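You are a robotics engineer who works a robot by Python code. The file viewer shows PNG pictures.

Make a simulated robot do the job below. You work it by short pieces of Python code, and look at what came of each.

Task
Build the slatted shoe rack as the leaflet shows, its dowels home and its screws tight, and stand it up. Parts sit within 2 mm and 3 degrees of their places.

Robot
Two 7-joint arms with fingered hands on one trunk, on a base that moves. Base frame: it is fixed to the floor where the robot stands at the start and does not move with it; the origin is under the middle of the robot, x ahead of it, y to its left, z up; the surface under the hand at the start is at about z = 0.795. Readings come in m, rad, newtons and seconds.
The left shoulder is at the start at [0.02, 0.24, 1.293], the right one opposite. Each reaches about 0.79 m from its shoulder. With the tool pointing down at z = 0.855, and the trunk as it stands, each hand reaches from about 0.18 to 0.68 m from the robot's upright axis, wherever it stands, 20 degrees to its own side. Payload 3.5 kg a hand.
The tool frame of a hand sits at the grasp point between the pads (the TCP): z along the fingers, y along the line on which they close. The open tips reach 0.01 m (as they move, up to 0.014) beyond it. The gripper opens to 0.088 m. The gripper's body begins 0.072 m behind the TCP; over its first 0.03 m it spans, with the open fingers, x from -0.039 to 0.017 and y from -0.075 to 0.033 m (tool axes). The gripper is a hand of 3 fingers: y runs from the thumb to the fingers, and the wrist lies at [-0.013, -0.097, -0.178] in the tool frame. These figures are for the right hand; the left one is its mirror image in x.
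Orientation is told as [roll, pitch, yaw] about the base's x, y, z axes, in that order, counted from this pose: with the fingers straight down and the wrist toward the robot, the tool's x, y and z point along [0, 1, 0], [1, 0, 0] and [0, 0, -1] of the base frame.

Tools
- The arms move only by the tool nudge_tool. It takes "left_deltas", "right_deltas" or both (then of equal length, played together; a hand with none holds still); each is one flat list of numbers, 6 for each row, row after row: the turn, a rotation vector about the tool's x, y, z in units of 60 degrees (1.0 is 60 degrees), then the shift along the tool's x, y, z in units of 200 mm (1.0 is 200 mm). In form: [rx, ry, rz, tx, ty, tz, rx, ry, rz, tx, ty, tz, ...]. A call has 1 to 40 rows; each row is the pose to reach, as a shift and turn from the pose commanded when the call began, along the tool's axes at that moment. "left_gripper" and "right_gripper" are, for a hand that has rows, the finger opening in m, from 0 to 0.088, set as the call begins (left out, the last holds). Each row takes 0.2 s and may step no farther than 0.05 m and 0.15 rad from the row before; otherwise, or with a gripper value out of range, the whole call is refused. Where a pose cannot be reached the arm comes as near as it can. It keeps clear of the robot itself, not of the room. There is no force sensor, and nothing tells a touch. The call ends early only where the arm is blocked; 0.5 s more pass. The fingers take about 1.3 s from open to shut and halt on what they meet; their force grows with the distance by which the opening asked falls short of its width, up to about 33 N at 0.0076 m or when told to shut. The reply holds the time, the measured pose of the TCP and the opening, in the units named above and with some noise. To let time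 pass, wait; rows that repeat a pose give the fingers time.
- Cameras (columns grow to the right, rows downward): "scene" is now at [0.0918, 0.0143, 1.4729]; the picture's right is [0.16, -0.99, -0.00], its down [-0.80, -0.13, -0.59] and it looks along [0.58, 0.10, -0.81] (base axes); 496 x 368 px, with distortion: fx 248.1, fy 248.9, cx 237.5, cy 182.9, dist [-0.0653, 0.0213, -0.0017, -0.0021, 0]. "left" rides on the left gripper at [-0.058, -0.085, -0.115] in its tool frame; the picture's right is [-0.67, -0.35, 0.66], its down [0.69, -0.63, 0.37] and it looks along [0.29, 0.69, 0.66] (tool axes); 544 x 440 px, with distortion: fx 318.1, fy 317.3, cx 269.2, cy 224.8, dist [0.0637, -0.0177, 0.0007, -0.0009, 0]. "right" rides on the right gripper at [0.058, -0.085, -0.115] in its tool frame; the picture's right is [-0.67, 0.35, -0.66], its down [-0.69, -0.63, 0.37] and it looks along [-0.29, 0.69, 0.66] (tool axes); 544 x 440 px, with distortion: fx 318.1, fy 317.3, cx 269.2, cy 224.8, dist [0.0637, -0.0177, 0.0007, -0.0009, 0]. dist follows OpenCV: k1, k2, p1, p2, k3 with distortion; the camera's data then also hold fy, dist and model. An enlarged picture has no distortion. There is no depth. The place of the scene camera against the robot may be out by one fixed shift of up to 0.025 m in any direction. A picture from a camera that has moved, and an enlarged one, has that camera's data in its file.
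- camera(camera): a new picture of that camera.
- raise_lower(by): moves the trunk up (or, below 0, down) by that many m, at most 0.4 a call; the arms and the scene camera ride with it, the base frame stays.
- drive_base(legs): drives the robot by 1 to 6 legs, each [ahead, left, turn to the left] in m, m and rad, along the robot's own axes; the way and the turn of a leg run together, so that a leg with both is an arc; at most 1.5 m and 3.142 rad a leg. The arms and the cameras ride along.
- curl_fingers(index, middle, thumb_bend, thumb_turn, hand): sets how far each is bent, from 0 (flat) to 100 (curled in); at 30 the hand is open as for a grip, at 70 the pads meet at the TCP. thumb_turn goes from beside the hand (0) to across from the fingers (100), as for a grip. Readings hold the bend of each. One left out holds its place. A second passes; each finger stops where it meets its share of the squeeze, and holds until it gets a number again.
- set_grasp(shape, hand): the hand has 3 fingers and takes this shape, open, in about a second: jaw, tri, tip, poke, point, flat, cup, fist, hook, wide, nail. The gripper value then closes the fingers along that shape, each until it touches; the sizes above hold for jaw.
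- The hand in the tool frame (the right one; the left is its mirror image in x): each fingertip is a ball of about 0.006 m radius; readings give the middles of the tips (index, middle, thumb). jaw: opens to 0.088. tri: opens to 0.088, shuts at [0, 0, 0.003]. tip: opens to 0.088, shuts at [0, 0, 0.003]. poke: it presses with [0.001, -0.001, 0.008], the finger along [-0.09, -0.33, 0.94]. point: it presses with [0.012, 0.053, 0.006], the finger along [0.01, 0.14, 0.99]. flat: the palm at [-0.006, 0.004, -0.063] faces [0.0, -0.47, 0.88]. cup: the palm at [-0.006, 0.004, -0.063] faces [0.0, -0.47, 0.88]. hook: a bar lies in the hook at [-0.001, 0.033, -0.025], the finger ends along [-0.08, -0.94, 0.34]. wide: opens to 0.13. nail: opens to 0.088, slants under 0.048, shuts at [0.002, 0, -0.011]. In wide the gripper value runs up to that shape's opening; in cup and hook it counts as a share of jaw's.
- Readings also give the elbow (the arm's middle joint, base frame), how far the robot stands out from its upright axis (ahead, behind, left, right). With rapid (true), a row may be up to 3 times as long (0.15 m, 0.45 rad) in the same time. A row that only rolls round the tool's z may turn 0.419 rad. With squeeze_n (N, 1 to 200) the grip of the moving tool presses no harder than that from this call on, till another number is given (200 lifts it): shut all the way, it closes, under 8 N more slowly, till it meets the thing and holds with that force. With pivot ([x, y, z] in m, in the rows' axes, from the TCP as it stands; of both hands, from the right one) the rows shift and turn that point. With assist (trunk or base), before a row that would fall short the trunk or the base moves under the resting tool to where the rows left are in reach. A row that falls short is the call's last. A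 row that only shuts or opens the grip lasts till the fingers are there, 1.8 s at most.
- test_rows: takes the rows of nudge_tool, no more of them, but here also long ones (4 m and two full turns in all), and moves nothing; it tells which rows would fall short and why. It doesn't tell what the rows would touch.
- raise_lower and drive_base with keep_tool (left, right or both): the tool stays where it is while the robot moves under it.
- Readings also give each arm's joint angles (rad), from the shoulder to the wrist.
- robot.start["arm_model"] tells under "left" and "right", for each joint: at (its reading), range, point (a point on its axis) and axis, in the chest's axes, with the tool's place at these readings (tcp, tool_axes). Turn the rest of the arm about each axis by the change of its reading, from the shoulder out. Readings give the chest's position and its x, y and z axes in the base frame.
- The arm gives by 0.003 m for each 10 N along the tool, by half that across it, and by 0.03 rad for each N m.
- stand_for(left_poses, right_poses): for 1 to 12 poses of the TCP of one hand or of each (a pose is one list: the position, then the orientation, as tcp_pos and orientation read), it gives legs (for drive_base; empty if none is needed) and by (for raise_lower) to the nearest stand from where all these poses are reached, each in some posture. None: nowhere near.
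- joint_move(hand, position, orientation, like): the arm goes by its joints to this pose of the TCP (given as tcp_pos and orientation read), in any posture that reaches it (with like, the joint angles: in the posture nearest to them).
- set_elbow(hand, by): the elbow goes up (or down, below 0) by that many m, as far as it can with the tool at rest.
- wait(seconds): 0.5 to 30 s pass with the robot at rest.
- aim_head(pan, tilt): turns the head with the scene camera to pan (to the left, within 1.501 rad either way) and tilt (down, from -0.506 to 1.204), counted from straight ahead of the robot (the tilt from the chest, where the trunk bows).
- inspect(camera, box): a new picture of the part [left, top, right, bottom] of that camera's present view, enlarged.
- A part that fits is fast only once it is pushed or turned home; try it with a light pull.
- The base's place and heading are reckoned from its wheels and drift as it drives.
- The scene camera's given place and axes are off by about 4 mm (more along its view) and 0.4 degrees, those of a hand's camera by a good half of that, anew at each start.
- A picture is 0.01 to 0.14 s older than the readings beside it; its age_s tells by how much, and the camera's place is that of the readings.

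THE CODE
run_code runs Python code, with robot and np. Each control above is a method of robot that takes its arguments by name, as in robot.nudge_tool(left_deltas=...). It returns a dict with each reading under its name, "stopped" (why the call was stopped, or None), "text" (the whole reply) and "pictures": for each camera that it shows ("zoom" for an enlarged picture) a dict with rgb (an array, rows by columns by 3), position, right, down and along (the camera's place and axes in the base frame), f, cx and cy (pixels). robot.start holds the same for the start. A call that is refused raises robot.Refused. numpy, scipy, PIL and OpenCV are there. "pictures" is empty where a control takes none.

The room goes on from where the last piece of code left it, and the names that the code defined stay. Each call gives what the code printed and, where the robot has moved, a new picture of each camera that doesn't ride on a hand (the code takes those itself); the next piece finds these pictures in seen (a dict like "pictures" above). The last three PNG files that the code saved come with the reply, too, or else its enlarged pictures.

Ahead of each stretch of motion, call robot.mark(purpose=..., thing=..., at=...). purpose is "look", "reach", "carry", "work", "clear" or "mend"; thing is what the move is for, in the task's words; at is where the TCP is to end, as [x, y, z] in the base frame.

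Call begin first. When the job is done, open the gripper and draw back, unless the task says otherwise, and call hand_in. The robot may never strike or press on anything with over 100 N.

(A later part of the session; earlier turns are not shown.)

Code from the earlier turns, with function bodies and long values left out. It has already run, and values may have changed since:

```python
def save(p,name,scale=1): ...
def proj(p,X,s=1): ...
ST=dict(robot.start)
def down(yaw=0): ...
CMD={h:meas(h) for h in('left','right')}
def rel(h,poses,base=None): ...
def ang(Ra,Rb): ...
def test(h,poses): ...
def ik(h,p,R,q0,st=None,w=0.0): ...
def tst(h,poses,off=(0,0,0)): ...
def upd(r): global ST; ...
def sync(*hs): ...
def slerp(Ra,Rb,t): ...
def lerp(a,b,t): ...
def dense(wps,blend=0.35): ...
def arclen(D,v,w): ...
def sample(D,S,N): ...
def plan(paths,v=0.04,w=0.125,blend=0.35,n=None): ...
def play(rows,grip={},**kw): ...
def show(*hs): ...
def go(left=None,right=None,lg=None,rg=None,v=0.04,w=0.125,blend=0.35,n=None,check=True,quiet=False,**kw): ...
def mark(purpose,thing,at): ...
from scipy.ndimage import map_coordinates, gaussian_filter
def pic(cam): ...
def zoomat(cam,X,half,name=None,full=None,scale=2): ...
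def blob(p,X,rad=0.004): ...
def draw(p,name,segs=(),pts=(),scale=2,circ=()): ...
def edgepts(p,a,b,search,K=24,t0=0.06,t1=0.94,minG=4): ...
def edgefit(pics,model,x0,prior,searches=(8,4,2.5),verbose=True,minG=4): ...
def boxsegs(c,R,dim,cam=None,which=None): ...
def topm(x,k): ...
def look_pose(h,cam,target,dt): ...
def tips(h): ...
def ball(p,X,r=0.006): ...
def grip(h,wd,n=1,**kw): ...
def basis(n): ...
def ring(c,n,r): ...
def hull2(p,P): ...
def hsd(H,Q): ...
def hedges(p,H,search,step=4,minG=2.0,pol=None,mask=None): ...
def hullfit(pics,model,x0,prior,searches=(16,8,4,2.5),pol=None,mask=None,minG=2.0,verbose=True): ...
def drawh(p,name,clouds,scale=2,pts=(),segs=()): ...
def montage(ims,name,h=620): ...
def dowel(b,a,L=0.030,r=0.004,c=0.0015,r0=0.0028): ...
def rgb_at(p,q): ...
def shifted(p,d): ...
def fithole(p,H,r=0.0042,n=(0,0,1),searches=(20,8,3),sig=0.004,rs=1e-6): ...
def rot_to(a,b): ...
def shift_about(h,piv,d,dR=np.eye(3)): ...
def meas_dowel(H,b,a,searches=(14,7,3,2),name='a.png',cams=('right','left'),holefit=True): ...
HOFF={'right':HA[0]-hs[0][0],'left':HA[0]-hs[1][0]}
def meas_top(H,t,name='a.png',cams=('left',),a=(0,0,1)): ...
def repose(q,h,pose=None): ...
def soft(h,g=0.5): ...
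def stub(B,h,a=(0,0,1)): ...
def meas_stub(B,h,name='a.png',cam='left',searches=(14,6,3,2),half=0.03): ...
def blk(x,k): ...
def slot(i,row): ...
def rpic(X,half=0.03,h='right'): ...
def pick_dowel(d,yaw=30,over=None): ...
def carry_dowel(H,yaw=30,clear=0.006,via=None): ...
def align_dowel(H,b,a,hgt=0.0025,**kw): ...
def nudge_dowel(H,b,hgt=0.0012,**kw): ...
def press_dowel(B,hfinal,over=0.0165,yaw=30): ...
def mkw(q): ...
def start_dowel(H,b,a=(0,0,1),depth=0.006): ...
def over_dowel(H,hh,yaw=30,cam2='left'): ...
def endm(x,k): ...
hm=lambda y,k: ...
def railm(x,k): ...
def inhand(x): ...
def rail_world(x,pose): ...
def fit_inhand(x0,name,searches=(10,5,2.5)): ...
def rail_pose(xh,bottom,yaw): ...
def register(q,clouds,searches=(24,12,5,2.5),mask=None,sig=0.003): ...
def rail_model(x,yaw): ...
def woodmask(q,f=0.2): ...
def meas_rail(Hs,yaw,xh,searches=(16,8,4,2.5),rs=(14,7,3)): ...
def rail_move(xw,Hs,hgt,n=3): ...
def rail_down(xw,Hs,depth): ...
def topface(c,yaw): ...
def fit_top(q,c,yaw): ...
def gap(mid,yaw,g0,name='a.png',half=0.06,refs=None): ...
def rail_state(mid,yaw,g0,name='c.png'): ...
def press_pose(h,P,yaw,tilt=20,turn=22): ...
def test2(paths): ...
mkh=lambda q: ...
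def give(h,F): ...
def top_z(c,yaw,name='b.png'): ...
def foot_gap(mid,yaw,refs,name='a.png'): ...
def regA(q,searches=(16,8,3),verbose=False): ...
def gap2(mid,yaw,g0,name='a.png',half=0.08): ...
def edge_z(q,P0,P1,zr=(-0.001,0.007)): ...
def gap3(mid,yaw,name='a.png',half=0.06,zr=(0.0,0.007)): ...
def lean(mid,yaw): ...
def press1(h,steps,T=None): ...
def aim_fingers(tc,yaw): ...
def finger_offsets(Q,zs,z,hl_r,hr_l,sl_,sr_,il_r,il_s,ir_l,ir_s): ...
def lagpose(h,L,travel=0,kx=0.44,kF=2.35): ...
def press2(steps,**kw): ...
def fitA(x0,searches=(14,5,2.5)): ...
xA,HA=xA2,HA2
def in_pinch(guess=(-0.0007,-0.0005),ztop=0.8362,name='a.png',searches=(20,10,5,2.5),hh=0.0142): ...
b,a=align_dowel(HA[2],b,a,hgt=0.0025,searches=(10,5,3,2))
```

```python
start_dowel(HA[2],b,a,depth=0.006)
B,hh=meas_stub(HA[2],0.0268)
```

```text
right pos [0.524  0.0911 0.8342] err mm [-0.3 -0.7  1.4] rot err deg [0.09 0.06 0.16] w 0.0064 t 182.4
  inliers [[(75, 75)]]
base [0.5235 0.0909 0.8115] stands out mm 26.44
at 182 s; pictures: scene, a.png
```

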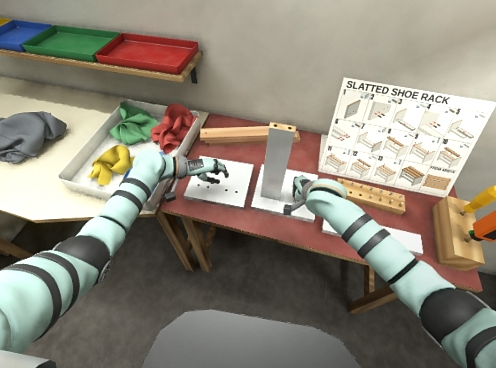

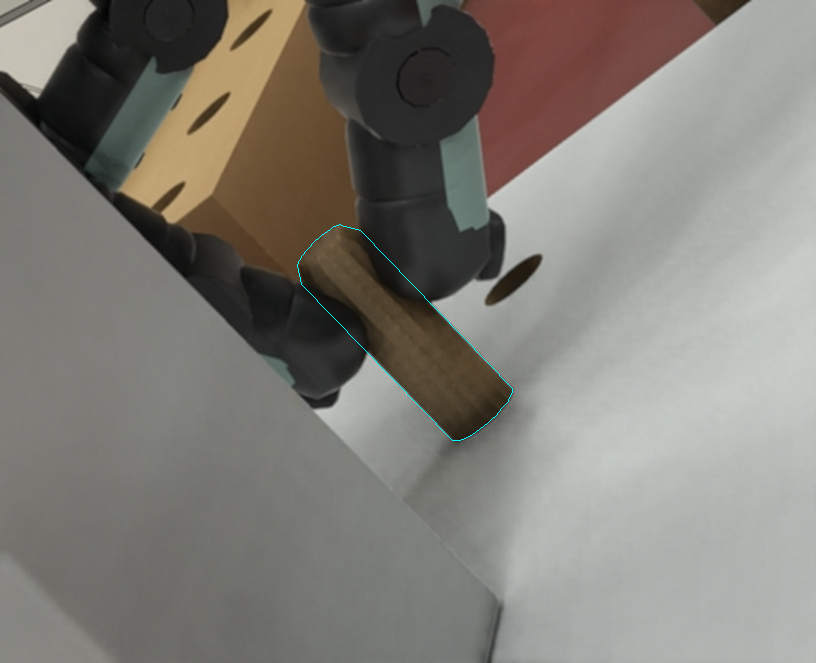

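```python
B=over_dowel(HA[2],hh,yaw=12)
```

```text
right pos [0.5245 0.0925 0.833 ] err mm [0.2 0.7 0.2] rot err deg [0.14 0.13 0.11] w 0.0211 t 183.9
[[0.0003, 0.0159, 0.0036], [-0.0067, -0.0032, -0.0411], [0.0007, -0.0173, 0.0018]] [61.0, 94.0, 60.0, 100.0]
right pos [0.5063 0.0886 0.8521] err mm [-0.4 -0.7 -0.8] rot err deg [ 0.1  -0.21  0.03] w 0.0213 t 185.5
  inliers [[(102, 108)]]
dowel in tool [-0.0029  0.0176  0.0142] h 0.027031842045255862
at 185 s; pictures: scene, a.png
```

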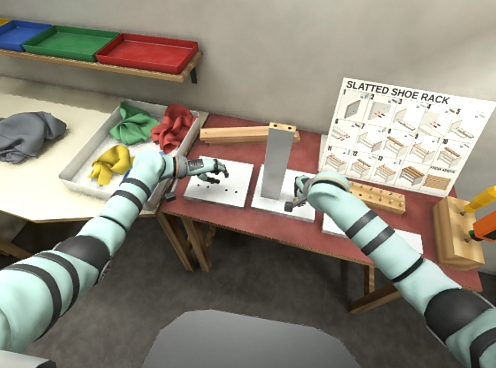

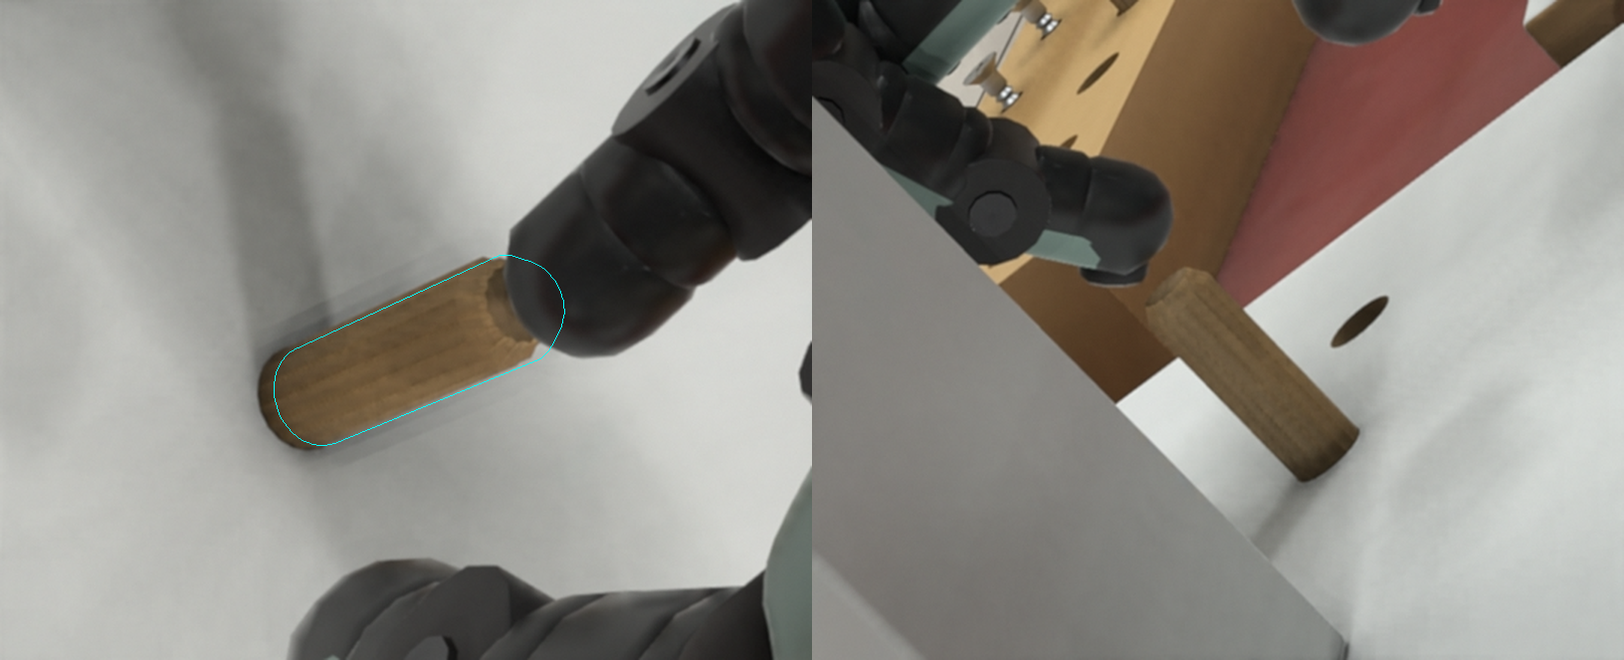

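```python
press_dowel(B,0.018,over=0.0165)
B3,h3=meas_stub(HA[2],0.018)
```

```text
right pos [0.5094 0.0906 0.8404] err mm [ 1.3  2.2 15.4] rot err deg [ 0.62 -1.61  0.03] w 0.0213 t 187.7
  inliers [[(71, 74)]]
base [0.5264 0.0857 0.8115] stands out mm 18.02
at 188 s; pictures: scene, a.png
```

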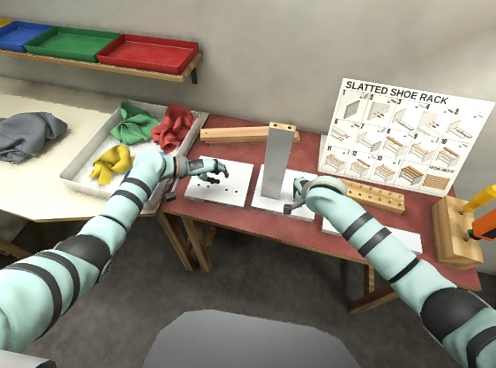

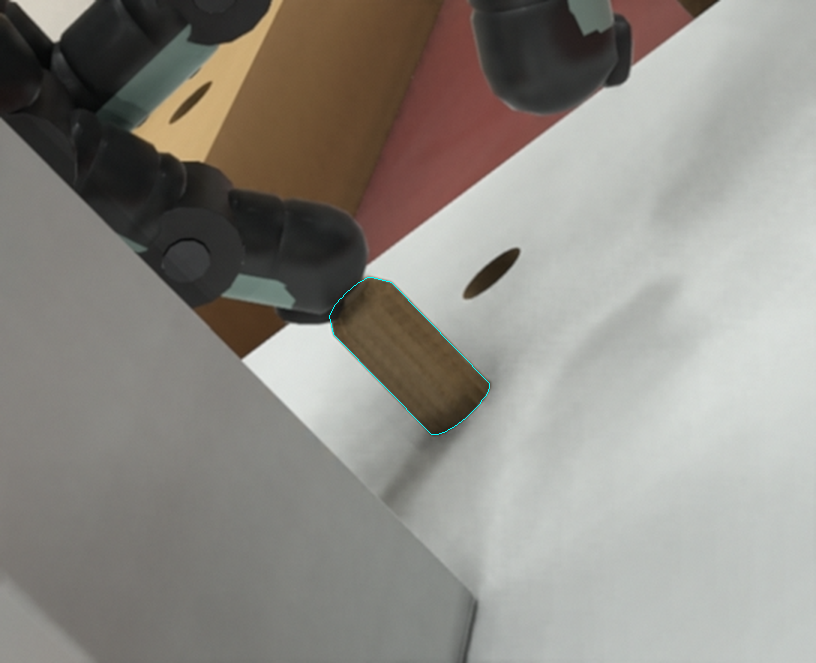

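```python
def to_slot(d,via,yaw=30,hov=0.011,**kw):
    Rg=down(yaw); g=np.r_[d[:2],0.8330]-Rg@np.array([-0.0007,-0.0005,0])
    mark('reach','dowel',g)
    go(right=via+[(g+[0,0,0.04],Rg),(g+[0,0,hov],Rg)],blend=0.45,**kw); soft('right',0.4)
    return g
def unload(h,dz,n=4):
    pc,Rc=CMD[h]; play({h:[(pc+[0,0,dz*t],Rc) for t in np.linspace(0,1,n+1)[1:]]})
def see_slot(d,name='a.png',searches=(26,12,5,2.5),hh=0.0142):
    pc,Rc=CMD['right']; q=rpic(d+[0,0,-0.002],0.03)
    def m(x,k):
        a=np.array([x[2],x[3],1.]); a/=np.linalg.norm(a); top=d+[x[0],x[1],0]
        return [stub(top-a*hh,hh,a)]
    def mk(k,u,n):
        i=rgb_at(q,u-2.5*n); return i[0]-i[2]>0.22*i[0] and i[0]>60
    x=hullfit([q],m,[0,0,0,0],[.002,.002,.04,.04],searches=searches,mask=mk)
    top=d+[x[0],x[1],0]; print('top',top,'shift mm',np.round(x[:2]*1000,1),'lean deg',np.round(np.degrees(x[2:]),1))
    drawh(q,name,m(x,0),scale=1.5); return top,np.r_[x[2:],1]
pc,Rc=CMD['right']; mark('clear','dowel',pc+[0,0,0.03])
rows=[(pc+[0,0,z],Rc) for z in(0.005,0.011,0.018,0.028)]
d=slot(3,0)+[-0.0015,0,0]; Rg=down(30); g=np.r_[d[:2],0.8330]-Rg@np.array([-0.0007,-0.0005,0])
keep=CMD['right']; CMD['right']=rows[-1]
rows+=plan({'right':[(pc+[0,-0.02,0.055],Rc),(g+[0,0,0.04],Rg),(g+[0,0,0.011],Rg)]},blend=0.45)['right']; CMD['right']=keep
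mark('reach','dowel',g)
print(test('right',rows).split('\n')[0])
play({'right':rows}); show('right'); soft('right',0.4)
top,a=see_slot(d)
B3,h3=meas_stub(HA[2],0.018,name='b.png')
```

```text
every row is in reach
right pos [ 0.5714 -0.1418  0.8437] err mm [ 2.3 -1.2 -0.3] rot err deg [-0.19  0.22  0.02] w 0.0213 t 191.4
  inliers [[(52, 79)]]
top [ 0.5692 -0.1418  0.8362] shift mm [ 0.2 -0.3] lean deg [2.9 3.2]
  inliers [[(79, 79)]]
base [0.5242 0.0888 0.8115] stands out mm 17.98
at 191 s; pictures: scene, a.png, b.png
```

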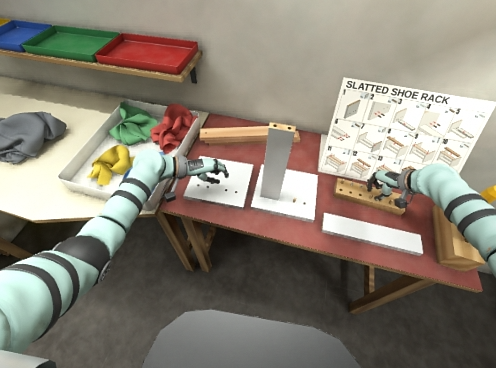

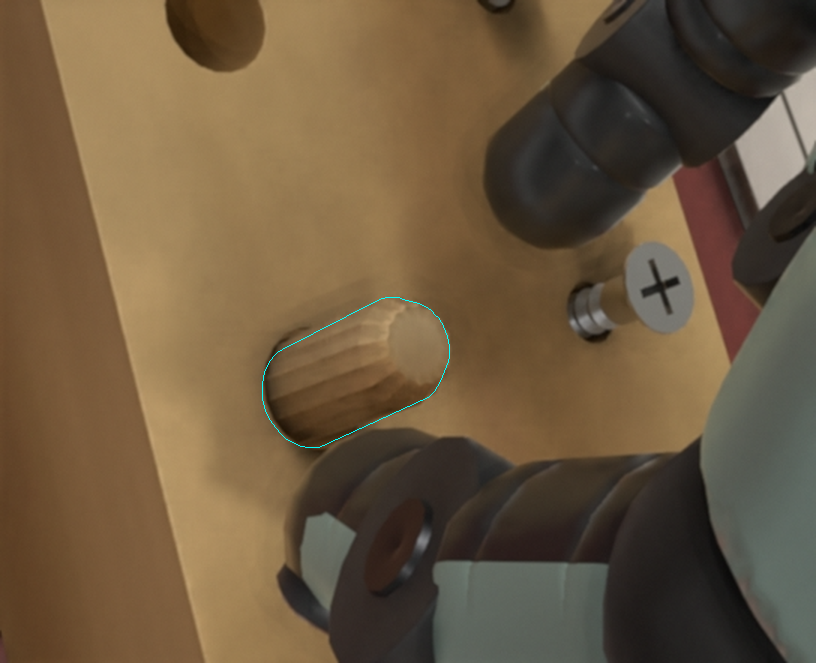

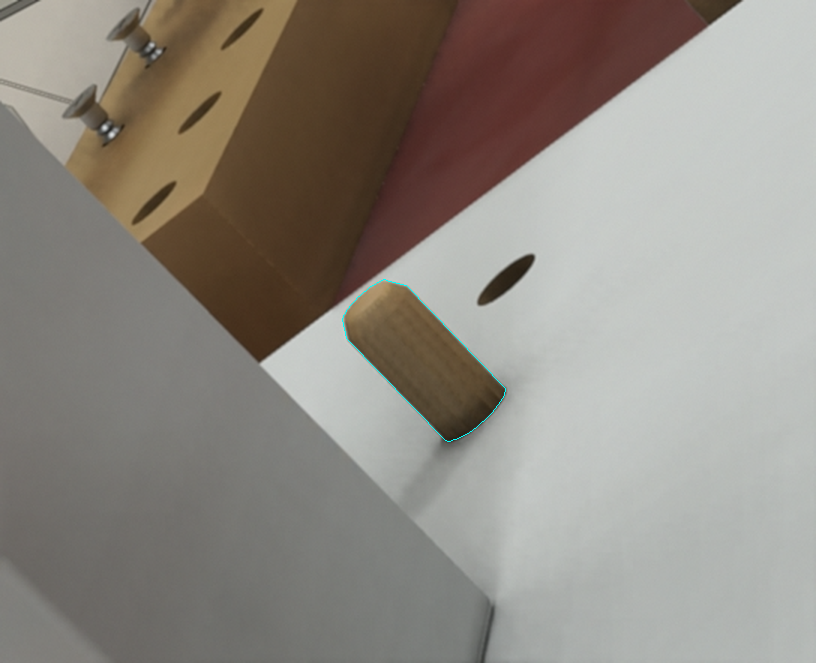

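```python
def take_dowel(top,a,yaw=30):
    R=down(yaw); pp=top-a*0.006; g=np.r_[pp[:2],0.8330]-R@np.array([-0.0011,-0.0007,0])
    go(right=[(g,R)],v=0.008,quiet=True)
    t,tl=in_pinch(guess=(R.T@(top-g))[:2],name='a.png')
    px=tl[0]-(R.T@a)[0]*0.006
    if abs(px+0.0011)>0.0007 or abs(tl[1]+0.0005)>0.002:
        pc,Rc=CMD['right']; play({'right':[(pc+Rc@np.array([px+0.0011,tl[1]+0.0005,0]),Rc)]})
        t,tl=in_pinch(guess=(-0.001,-0.0005),name='a.png')
    grip('right',0.0,n=2,squeeze_n=7); save(rpic(CMD['right'][0]),'b.png',1.5)
    return ST['right_grip_width']>0.0042
def meas_multi(H,b,starts=((0,0),(-0.003,0),(0.003,0),(0,-0.003),(0,0.003)),**kw):
    return meas_dowel(H,b,[0,0,1],searches=(22,12,6,3,2),**kw)
if take_dowel(top,a):
    b=carry_dowel(HA[3],yaw=20,clear=0.009)
    b,a=meas_dowel(HA[3],b+[-0.001,-0.001,0],[0,0,1],searches=(22,12,6,3,2))
```

```text
inliers [[(69, 79)]]
dowel top in tool mm [-2.19 -0.42 -3.2 ] lean deg [1.  0.7]
  inliers [[(64, 78)]]
dowel top in tool mm [-0.91  0.11 -3.2 ] lean deg [0.9 0.3]
right pos [ 0.5696 -0.1405  0.8343] err mm [-0.   1.3  1.3] rot err deg [-0.23  0.06  0.02] w 0.0016 t 194.7
[[0.0009, 0.0057, 0.0039], [-0.0074, -0.0027, -0.0452], [0.0001, -0.0089, 0.002]] [67.0, 97.0, 68.0, 100.0]
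at 195 s; pictures: scene, a.png, b.png
```

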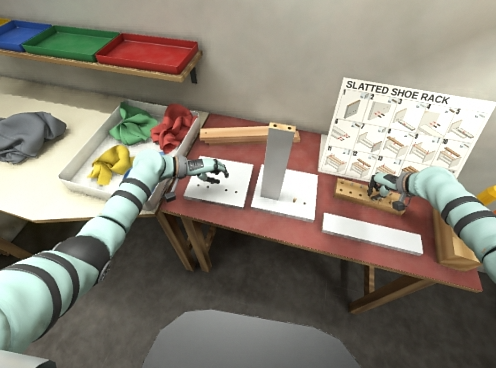

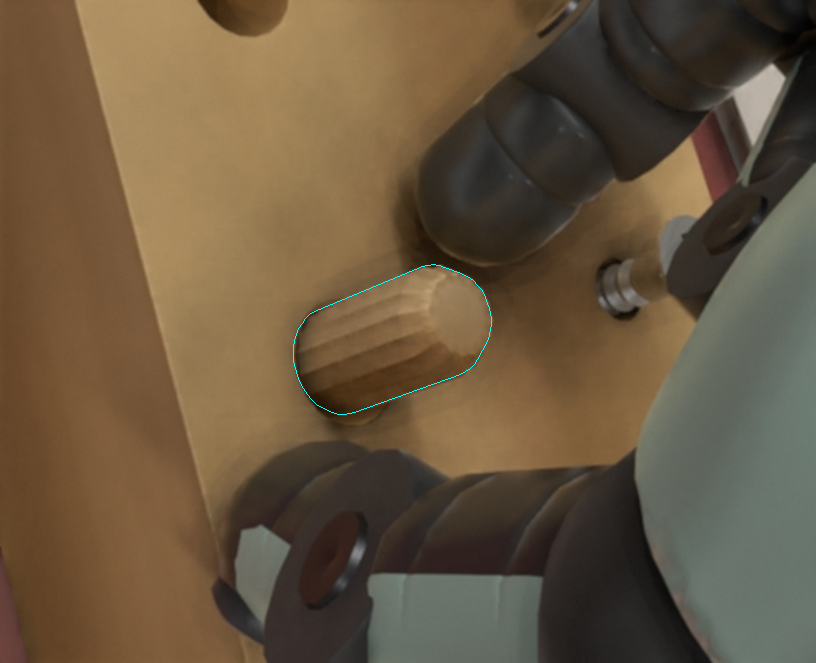

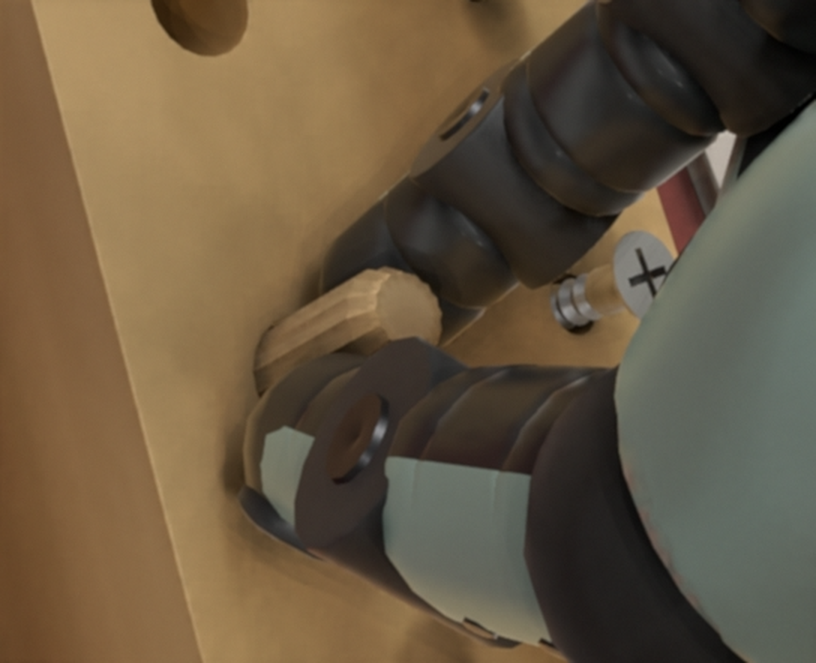

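```python
PX=-0.0021
mark('mend','dowel',CMD['right'][0])
grip('right',0.02,n=1)
t,tl=in_pinch(guess=(0,0),name='a.png')
pc,Rc=CMD['right']; play({'right':[(pc+Rc@np.array([tl[0]-PX,tl[1]+0.0005,0.0005]),Rc)]})
t,tl=in_pinch(guess=(PX,-0.0005),name='b.png')
```

```text
right pos [ 0.5693 -0.1408  0.8334] err mm [-0.3  1.   0.4] rot err deg [-0.17  0.3  -0.03] w 0.026 t 196.2
[[0.0005, 0.0192, 0.002], [-0.0073, -0.003, -0.0414], [0.0007, -0.0139, 0.0023]] [59.0, 94.0, 61.0, 100.0]
  inliers [[(51, 65)]]
dowel top in tool mm [-1.39  3.72 -3.2 ] lean deg [15.7  4.2]
  inliers [[(20, 43)]]
dowel top in tool mm [-3.64  1.55 -3.7 ] lean deg [12.9 10.6]
at 198 s; pictures: scene, a.png, b.png
```

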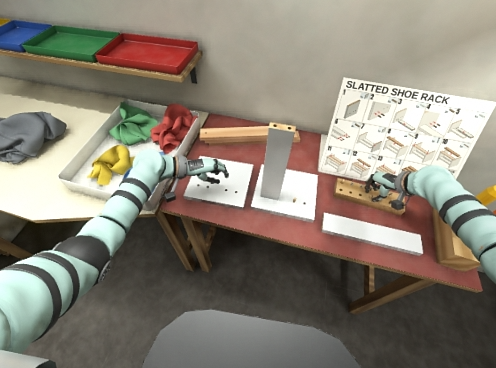

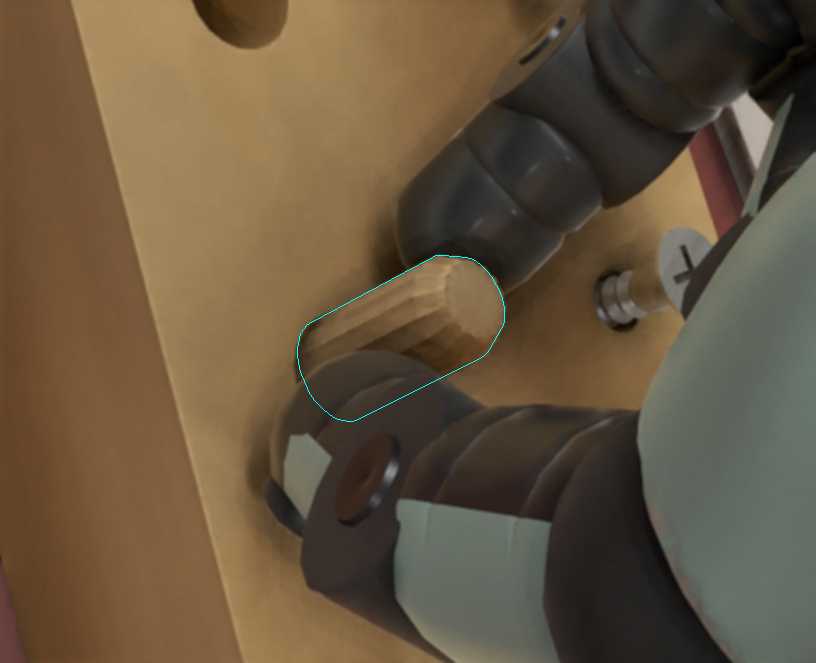

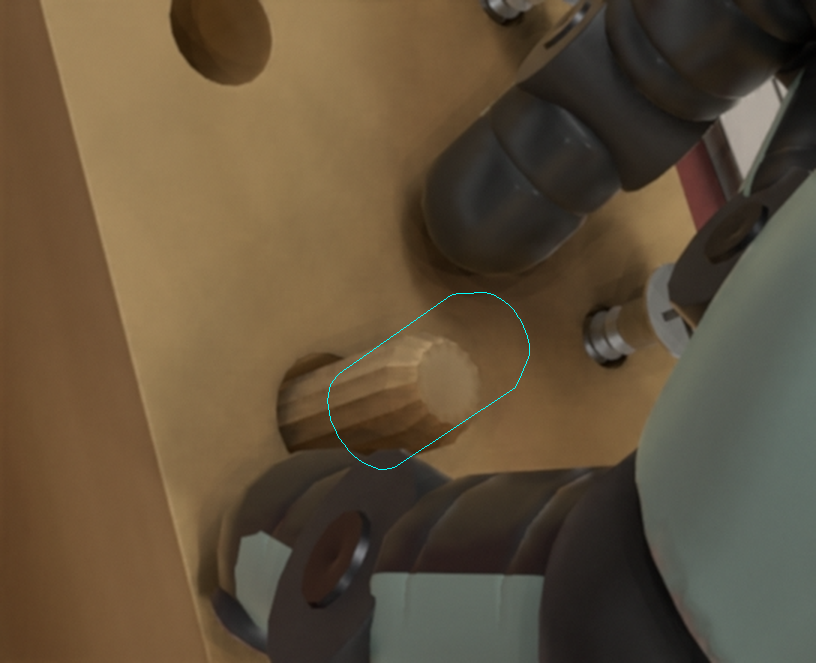

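```python
def score_hull(q,P,mask=None):
    Hh=hull2(q,P); Q=hedges(q,Hh,2.0,minG=1.2,mask=mask)
    return 0 if len(Q)==0 else float(np.exp(-(hsd(Hh,Q)/0.8)**2).sum())
def in_pinch(guess=(-0.002,-0.0005),ztop=0.8362,name='a.png',hh=0.0142,span=0.003):
    pc,Rc=CMD['right']; t0=pc+Rc@np.array([guess[0],guess[1],0]); t0[2]=ztop
    q=rpic(t0+[0,0,-0.006],0.03)
    def m(x,k):
        a=np.array([x[2],x[3],1.]); a/=np.linalg.norm(a); top=t0+[x[0],x[1],0]
        return [stub(top-a*hh,hh,a),ring(top,a,0.003)]
    def mk(k,u,n):
        i=rgb_at(q,u-2.5*n); return i[0]-i[2]>0.22*i[0] and i[0]>60
    best=[]
    for sx in(-span,0,span):
        for sy in(-span,0,span):
            try: x=hullfit([q],lambda x,k:m(x,k)[:1],[sx,sy,0,0],[.002,.002,.025,.025],searches=(14,6,2.5),mask=mk,minG=1.5,verbose=False)
            except Exception as e: continue
            best.append((score_hull(q,m(x,0)[0],lambda u,n:mk(0,u,n))+score_hull(q,m(x,0)[1]),x))
    s,x=max(best,key=lambda b:b[0])
    top=t0+[x[0],x[1],0]; tl=Rc.T@(top-pc); al=Rc.T@np.r_[x[2:],1]
    print('score',round(s),'dowel top in tool mm',np.round(tl*1000,2),'lean in tool x,y deg',np.round(np.degrees(al[:2]),1))
    drawh(q,name,m(x,0),scale=1.5); return top,tl,al
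t,tl,al=in_pinch()
```

```text
score 72 dowel top in tool mm [-2.23 -3.36 -3.7 ] lean in tool x,y deg [-8.9  3.6]
at 200 s; pictures: a.png
```

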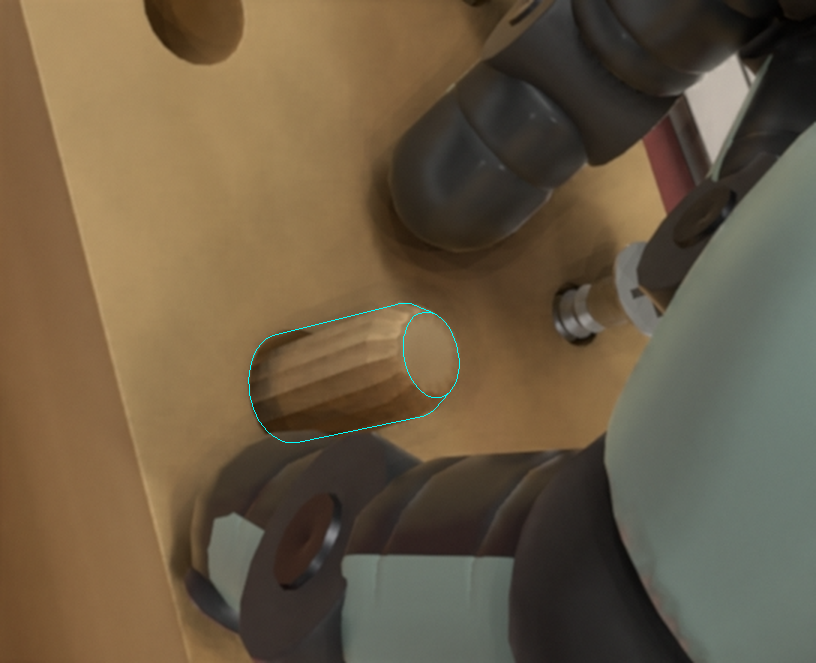

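```python
pc,Rc=CMD['right']; play({'right':[(pc+Rc@np.array([0.0004,-0.0021,0.0]),Rc)]})
t,tl,al=in_pinch(guess=(-0.0025,-0.0012),span=0.001)
if abs(tl[0]+0.0026)<0.0007:
    grip('right',0.0,n=2,squeeze_n=7); save(rpic(CMD['right'][0]+[0,0,-0.004]),'b.png',1.5)
```

```text
score 77 dowel top in tool mm [-2.71 -3.17 -3.7 ] lean in tool x,y deg [ 5.1 -8.5]
right pos [ 0.571  -0.1396  0.8332] err mm [0.1 0.2 0.7] rot err deg [ 0.02  0.08 -0.09] w 0.0208 t 207.1
[[0.0008, 0.0168, 0.004], [-0.0062, -0.0026, -0.0404], [0.0004, -0.0164, 0.0017]] [60.0, 93.0, 60.0, 100.0]
at 207 s; pictures: scene, a.png, b.png
```

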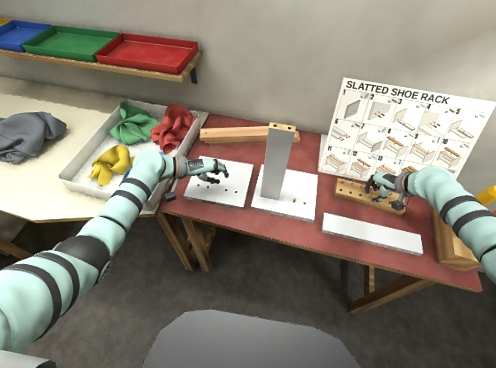

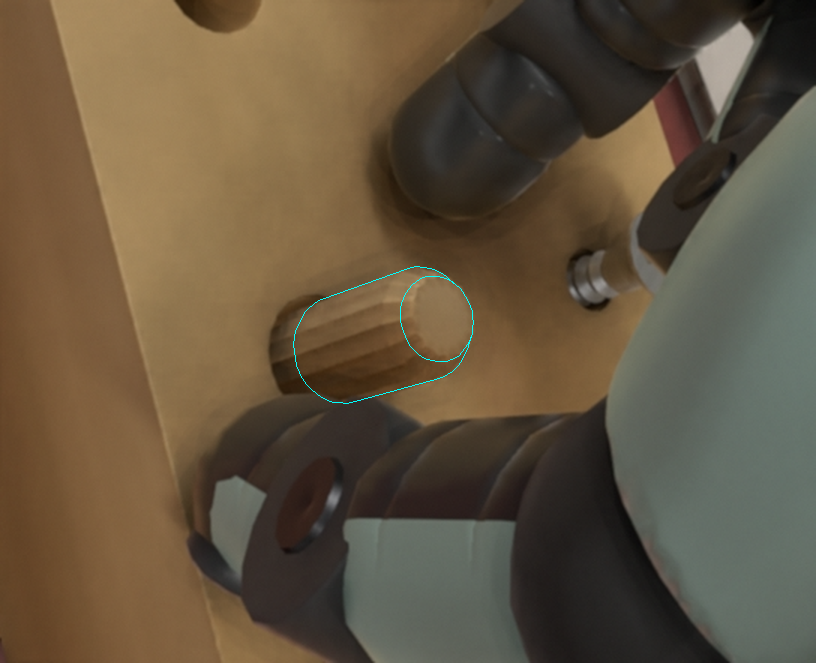

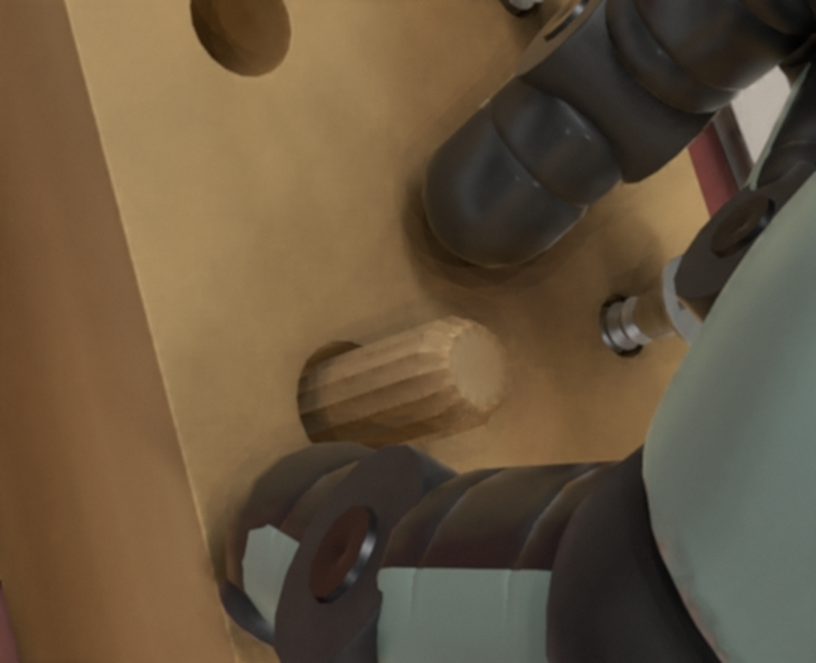

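```python
print(ST['text'])
save(rpic(CMD['right'][0]+[0,0,-0.004]),'a.png',1.5)
import time; time.sleep(0.5)
save(rpic(CMD['right'][0]+[0,0,-0.004]),'b.png',1.5)
```

```text
clock: 207.1
left_tcp_pos: [0.5305, 0.3161, 0.8722]
left_orientation: [0.001, -0.56, -1.123]
left_grip_width: 0.0197
left_shape: tip
left_bend: [61.0, 93.0, 61.0, 100.0]
left_fingertips: [[0.0003, 0.0149, 0.0034], [0.0073, -0.0025, -0.0398], [-0.0006, -0.017, 0.0016]]
left_joint angles: [0.483, 0.304, -0.096, 0.958, 1.944, -1.25, -1.222]
left_elbow: [0.1853, 0.4804, 1.0474]
right_tcp_pos: [0.571, -0.1396, 0.8332]
right_orientation: [0.001, 0.001, 0.522]
right_grip_width: 0.0208
right_shape: tip
right_bend: [60.0, 93.0, 60.0, 100.0]
right_fingertips: [[0.0008, 0.0168, 0.004], [-0.0062, -0.0026, -0.0404], [0.0004, -0.0164, 0.0017]]
right_joint angles: [0.656, 0.632, -0.609, 0.88, 1.473, -0.82, -0.361]
right_elbow: [0.2182, -0.2148, 1.1114]
right joints allow a turn about the tool's z of: [1.92, -0.349]
trunk travel left (down, up): [-0.367, 0.088]
robot x, y, heading: [0.0003, 0.1664, 0.005]
stands out: [0.61, 0.23, 0.375, 0.456]
chest position: [-0.0202, 0.1658, 1.2923]
chest axes: [[0.9997, 0.003, -0.024], [-0.003, 1.0, 0.0001], [0.024, 0.0, 0.9997]]
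head pan, tilt: [0.161, 0.918]
at 210 s; pictures: a.png, b.png
```

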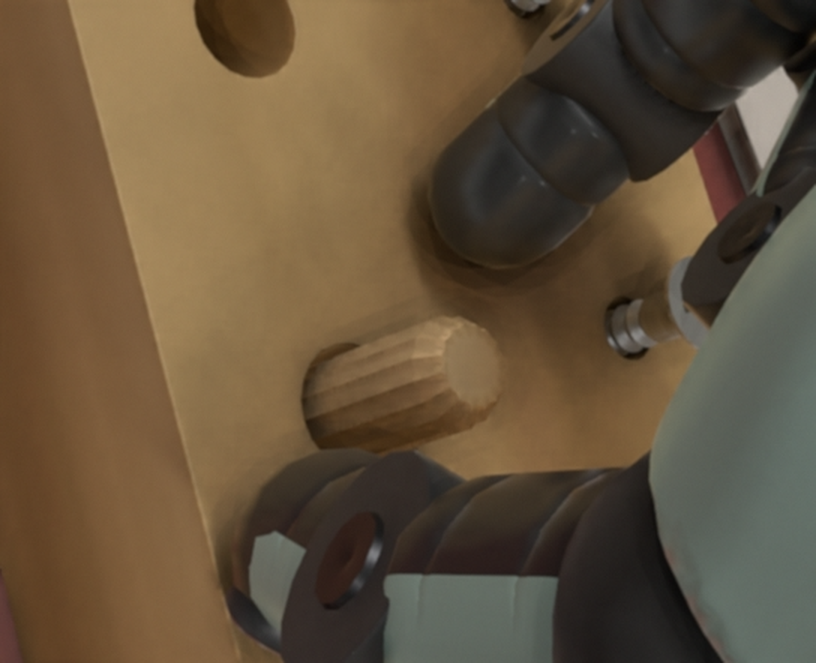

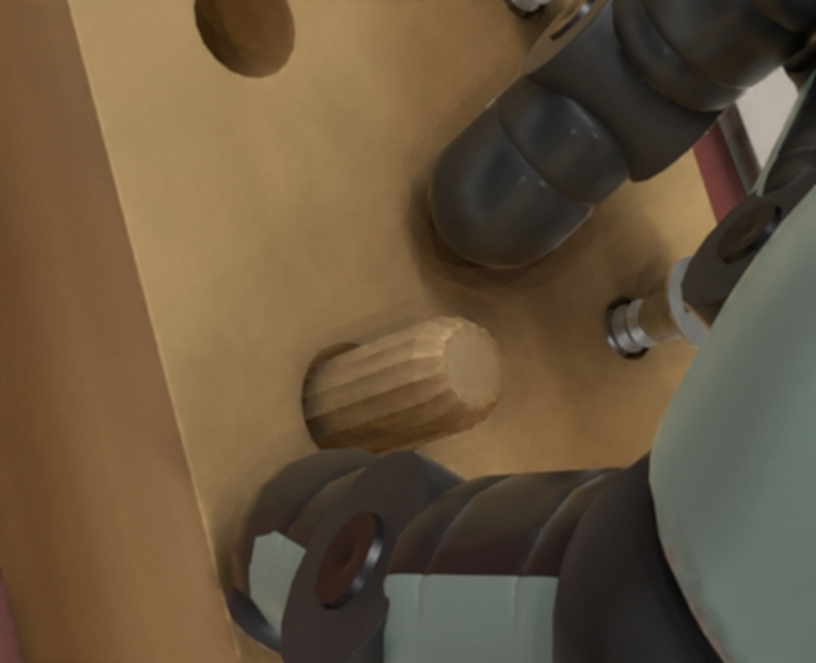

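```python
pc,Rc=CMD['right']; play({'right':[(pc+[0,0,0.0016],Rc)]},{'right':0.02}); show('right'); soft('right',0.3)
def in_pinch(guess=(-0.002,-0.0005),ztop=0.8362,name='a.png',hh=0.0142,span=0.003):
    pc,Rc=CMD['right']; t0=pc+Rc@np.array([guess[0],guess[1],0]); t0[2]=ztop
    q=rpic(t0+[0,0,-0.006],0.03)
    def m(x,k):
        a=np.array([x[2],x[3],1.]); a/=np.linalg.norm(a); top=t0+[x[0],x[1],0]
        return [stub(top-a*0.02,0.02,a),ring(top,a,0.003)]
    def mk(k,u,n):
        i=rgb_at(q,u-2.5*n); 
        return i[0]-i[2]>0.22*i[0] and i[0]>60 and np.linalg.norm(u-proj(q,t0)[0])<95
    best=[]
    for sx,sy in[(0,0),(span,0),(-span,0),(0,span),(0,-span)]:
        try: x=hullfit([q],lambda x,k:m(x,k)[:1],[sx,sy,0,0],[.002,.002,.02,.02],searches=(14,6,2.5),mask=mk,minG=1.5,verbose=False)
        except Exception as e: continue
        best.append((score_hull(q,m(x,0)[0],lambda u,n:mk(0,u,n))+score_hull(q,m(x,0)[1]),x))
    s,x=max(best,key=lambda b:b[0])
    top=t0+[x[0],x[1],0]; tl=Rc.T@(top-pc); al=Rc.T@np.r_[x[2:],1]
    print('score',round(s),'dowel top in tool mm',np.round(tl*1000,2),'lean in tool x,y deg',np.round(np.degrees(al[:2]),1))
    drawh(q,name,m(x,0),scale=1.5); return top,tl,al
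t,tl,al=in_pinch(guess=(-0.003,-0.001),span=0.002)
```

```text
right pos [ 0.5709 -0.1396  0.8336] err mm [-0.   0.2 -0.5] rot err deg [ 0.02  0.08 -0.09] w 0.0185 t 210.9
score 58 dowel top in tool mm [-2.46 -3.85 -2.25] lean in tool x,y deg [ 12.7 -19.7]
at 211 s; pictures: scene, a.png
```

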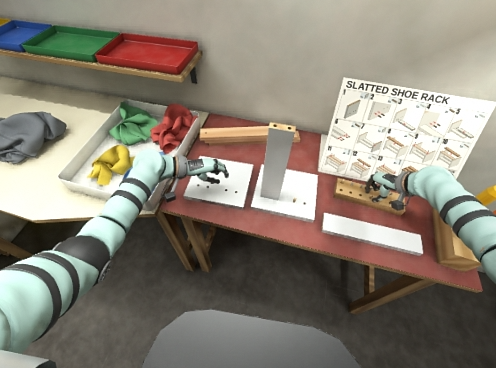

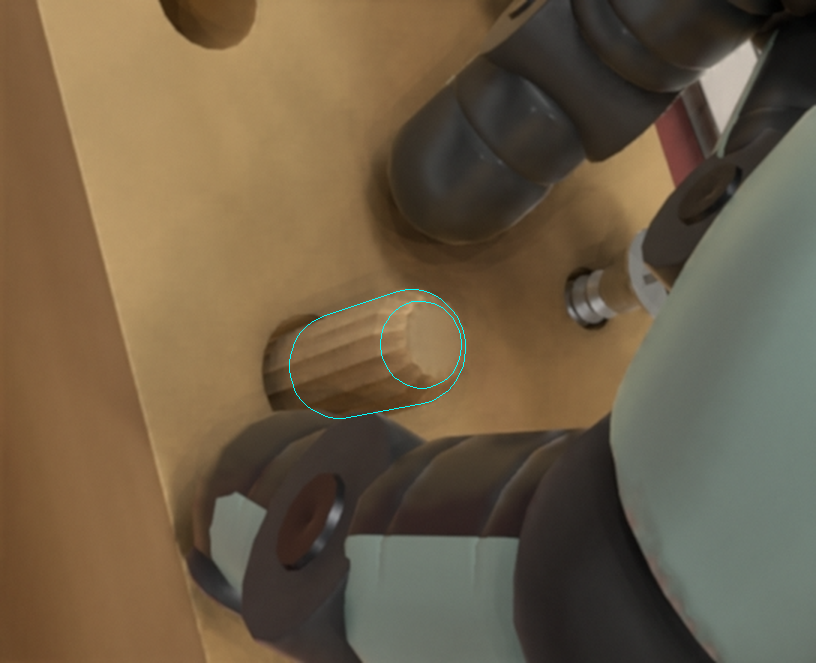

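```python
def top_face(guess,ztop=0.8362,name='a.png',span=0.0025):
    pc,Rc=CMD['right']; t0=pc+Rc@np.array([guess[0],guess[1],0]); t0[2]=ztop
    q=rpic(t0+[0,0,-0.006],0.03)
    m=lambda x,k:[stub(t0+[x[0],x[1],-0.0035],0.0035),ring(t0+[x[0],x[1],0],[0,0,1],0.003)]
    img=gaussian_filter(q['rgb'].astype(float),(0.8,0.8,0)); G=np.sqrt((np.gradient(img,axis=0)**2+np.gradient(img,axis=1)**2).sum(2))
    best=[]
    for sx in np.arange(-span,span+1e-9,0.0001*2):
        for sy in np.arange(-span,span+1e-9,0.0001*2):
            c=t0+[sx,sy,0]; U=proj(q,ring(c,[0,0,1],0.003)); V=proj(q,ring(c,[0,0,1],0.0021))
            W=proj(q,ring(c-[0,0,0.0019],[0,0,1],0.004)); 
            s=np.sqrt(map_coordinates(G,[U[:,1],U[:,0]],order=1)).mean()-np.sqrt(map_coordinates(G,[V[:,1],V[:,0]],order=1)).mean()
            best.append((s,sx,sy))
    s,sx,sy=max(best); top=t0+[sx,sy,0]; tl=Rc.T@(top-pc); print('score',round(s,2),'top in tool mm',np.round(tl*1000,2))
    drawh(q,name,m([sx,sy],0),scale=1.5); return top,tl
top,tl=top_face((-0.003,-0.003))
pc,Rc=CMD['right']; play({'right':[(pc+Rc@np.array([tl[0]+0.0003-PX,tl[1]+0.0015,0.0]),Rc)]}); show('right')
top,tl=top_face((-0.0024,-0.0015),name='b.png')
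```

```text
score 1.77 top in tool mm [-1.82 -2.44 -2.25]
right pos [ 0.5701 -0.1375  0.8336] err mm [ 0.3  2.2 -0.4] rot err deg [0.04 0.13 0.11] w 0.0196 t 216.9
score 1.45 top in tool mm [-3.63 -1.17 -2.25]
at 217 s; pictures: scene, a.png, b.png
```

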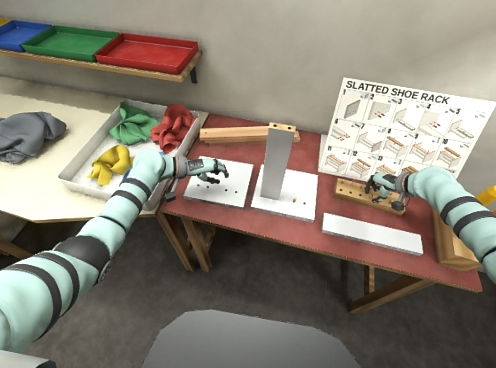

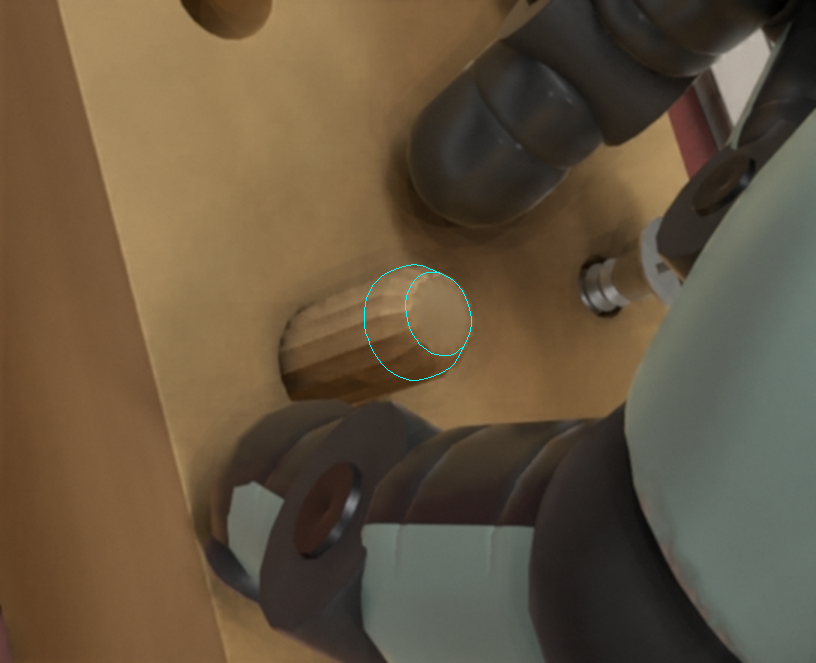

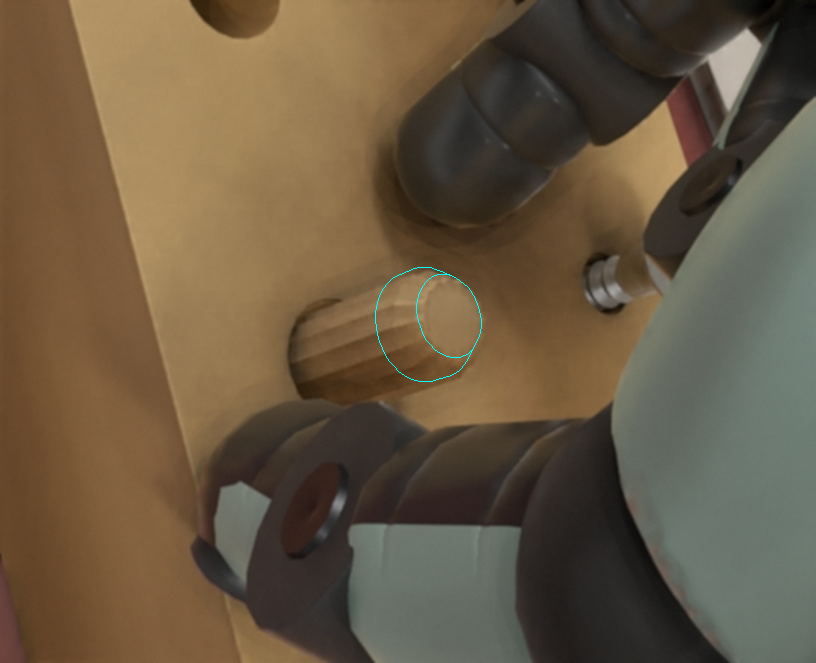

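```python
pc,Rc=CMD['right']; play({'right':[(pc+Rc@np.array([-0.0012,-0.0003,0.0]),Rc)]}); show('right')
top,tl=top_face((-0.0024,-0.001),name='a.png',span=0.002)
if -0.003<tl[0]<-0.0014:
    grip('right',0.0,n=2,squeeze_n=7); save(rpic(CMD['right'][0]+[0,0,-0.004]),'b.png',1.5)
```

```text
right pos [ 0.5704 -0.1411  0.8338] err mm [ 0.3 -0.2 -0.2] rot err deg [-0.06  0.08  0.11] w 0.0196 t 217.4
score 1.79 top in tool mm [-1.98 -0.53 -2.25]
right pos [ 0.5704 -0.1409  0.8341] err mm [0.3 0.  0.1] rot err deg [-0.06  0.08  0.11] w 0.0 t 219.1
[[0.0008, 0.004, 0.0041], [-0.0068, -0.0039, -0.0451], [0.0007, -0.0095, 0.002]] [66.0, 97.0, 67.0, 100.0]
at 219 s; pictures: scene, a.png, b.png
```

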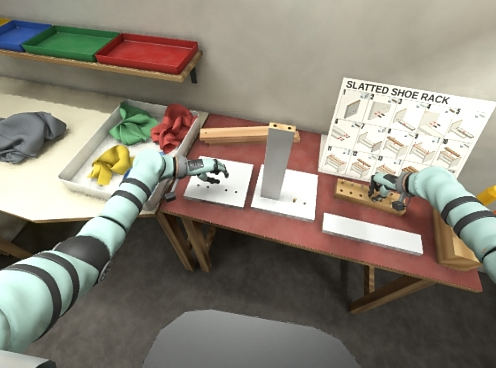

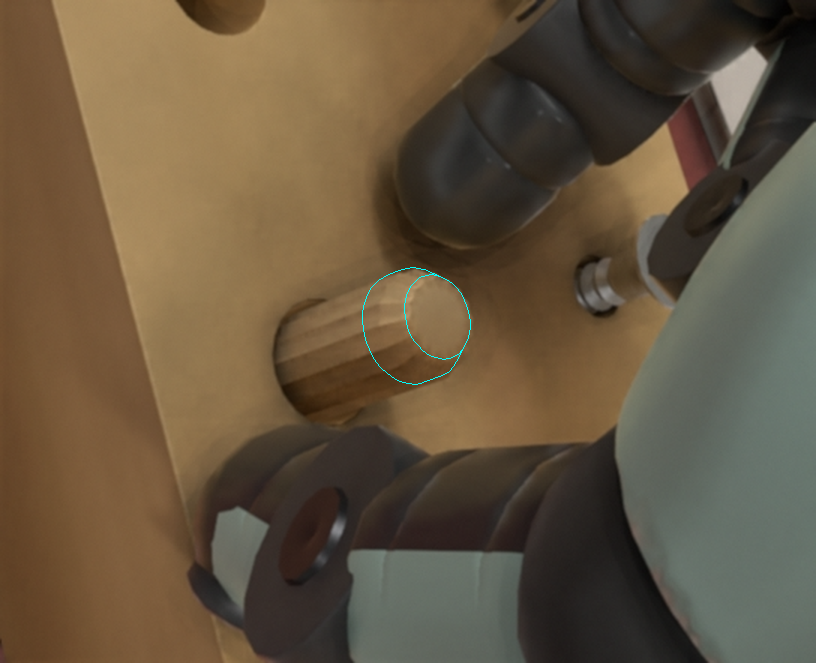

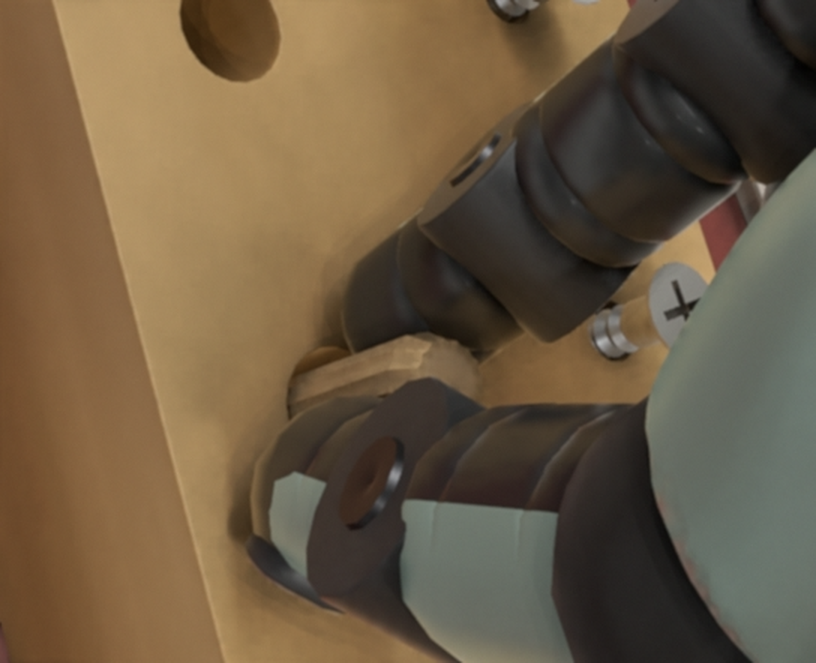

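```python
pc,Rc=CMD['right']; mark('carry','dowel',HA[3]+[0,0,0.036])
dy=Rc@np.array([0,0.002,0])
play({'right':[(pc+dy*min(1,z/0.004)+[0,0,z],Rc) for z in(0.002,0.006,0.012,0.019,0.025)]}); show('right')
print(ST['right_fingertips'])
save(rpic(CMD['right'][0]+[0,0,-0.01]),'a.png',1.5)
```

```text
right pos [ 0.571  -0.138   0.8595] err mm [-0.9  1.9  0.6] rot err deg [-0.06  0.08  0.11] w 0.0009 t 221.0
[[0.0017, 0.0052, 0.0039], [-0.0067, -0.0036, -0.0463], [0.0006, -0.0123, 0.0017]]
at 221 s; pictures: scene, a.png
```

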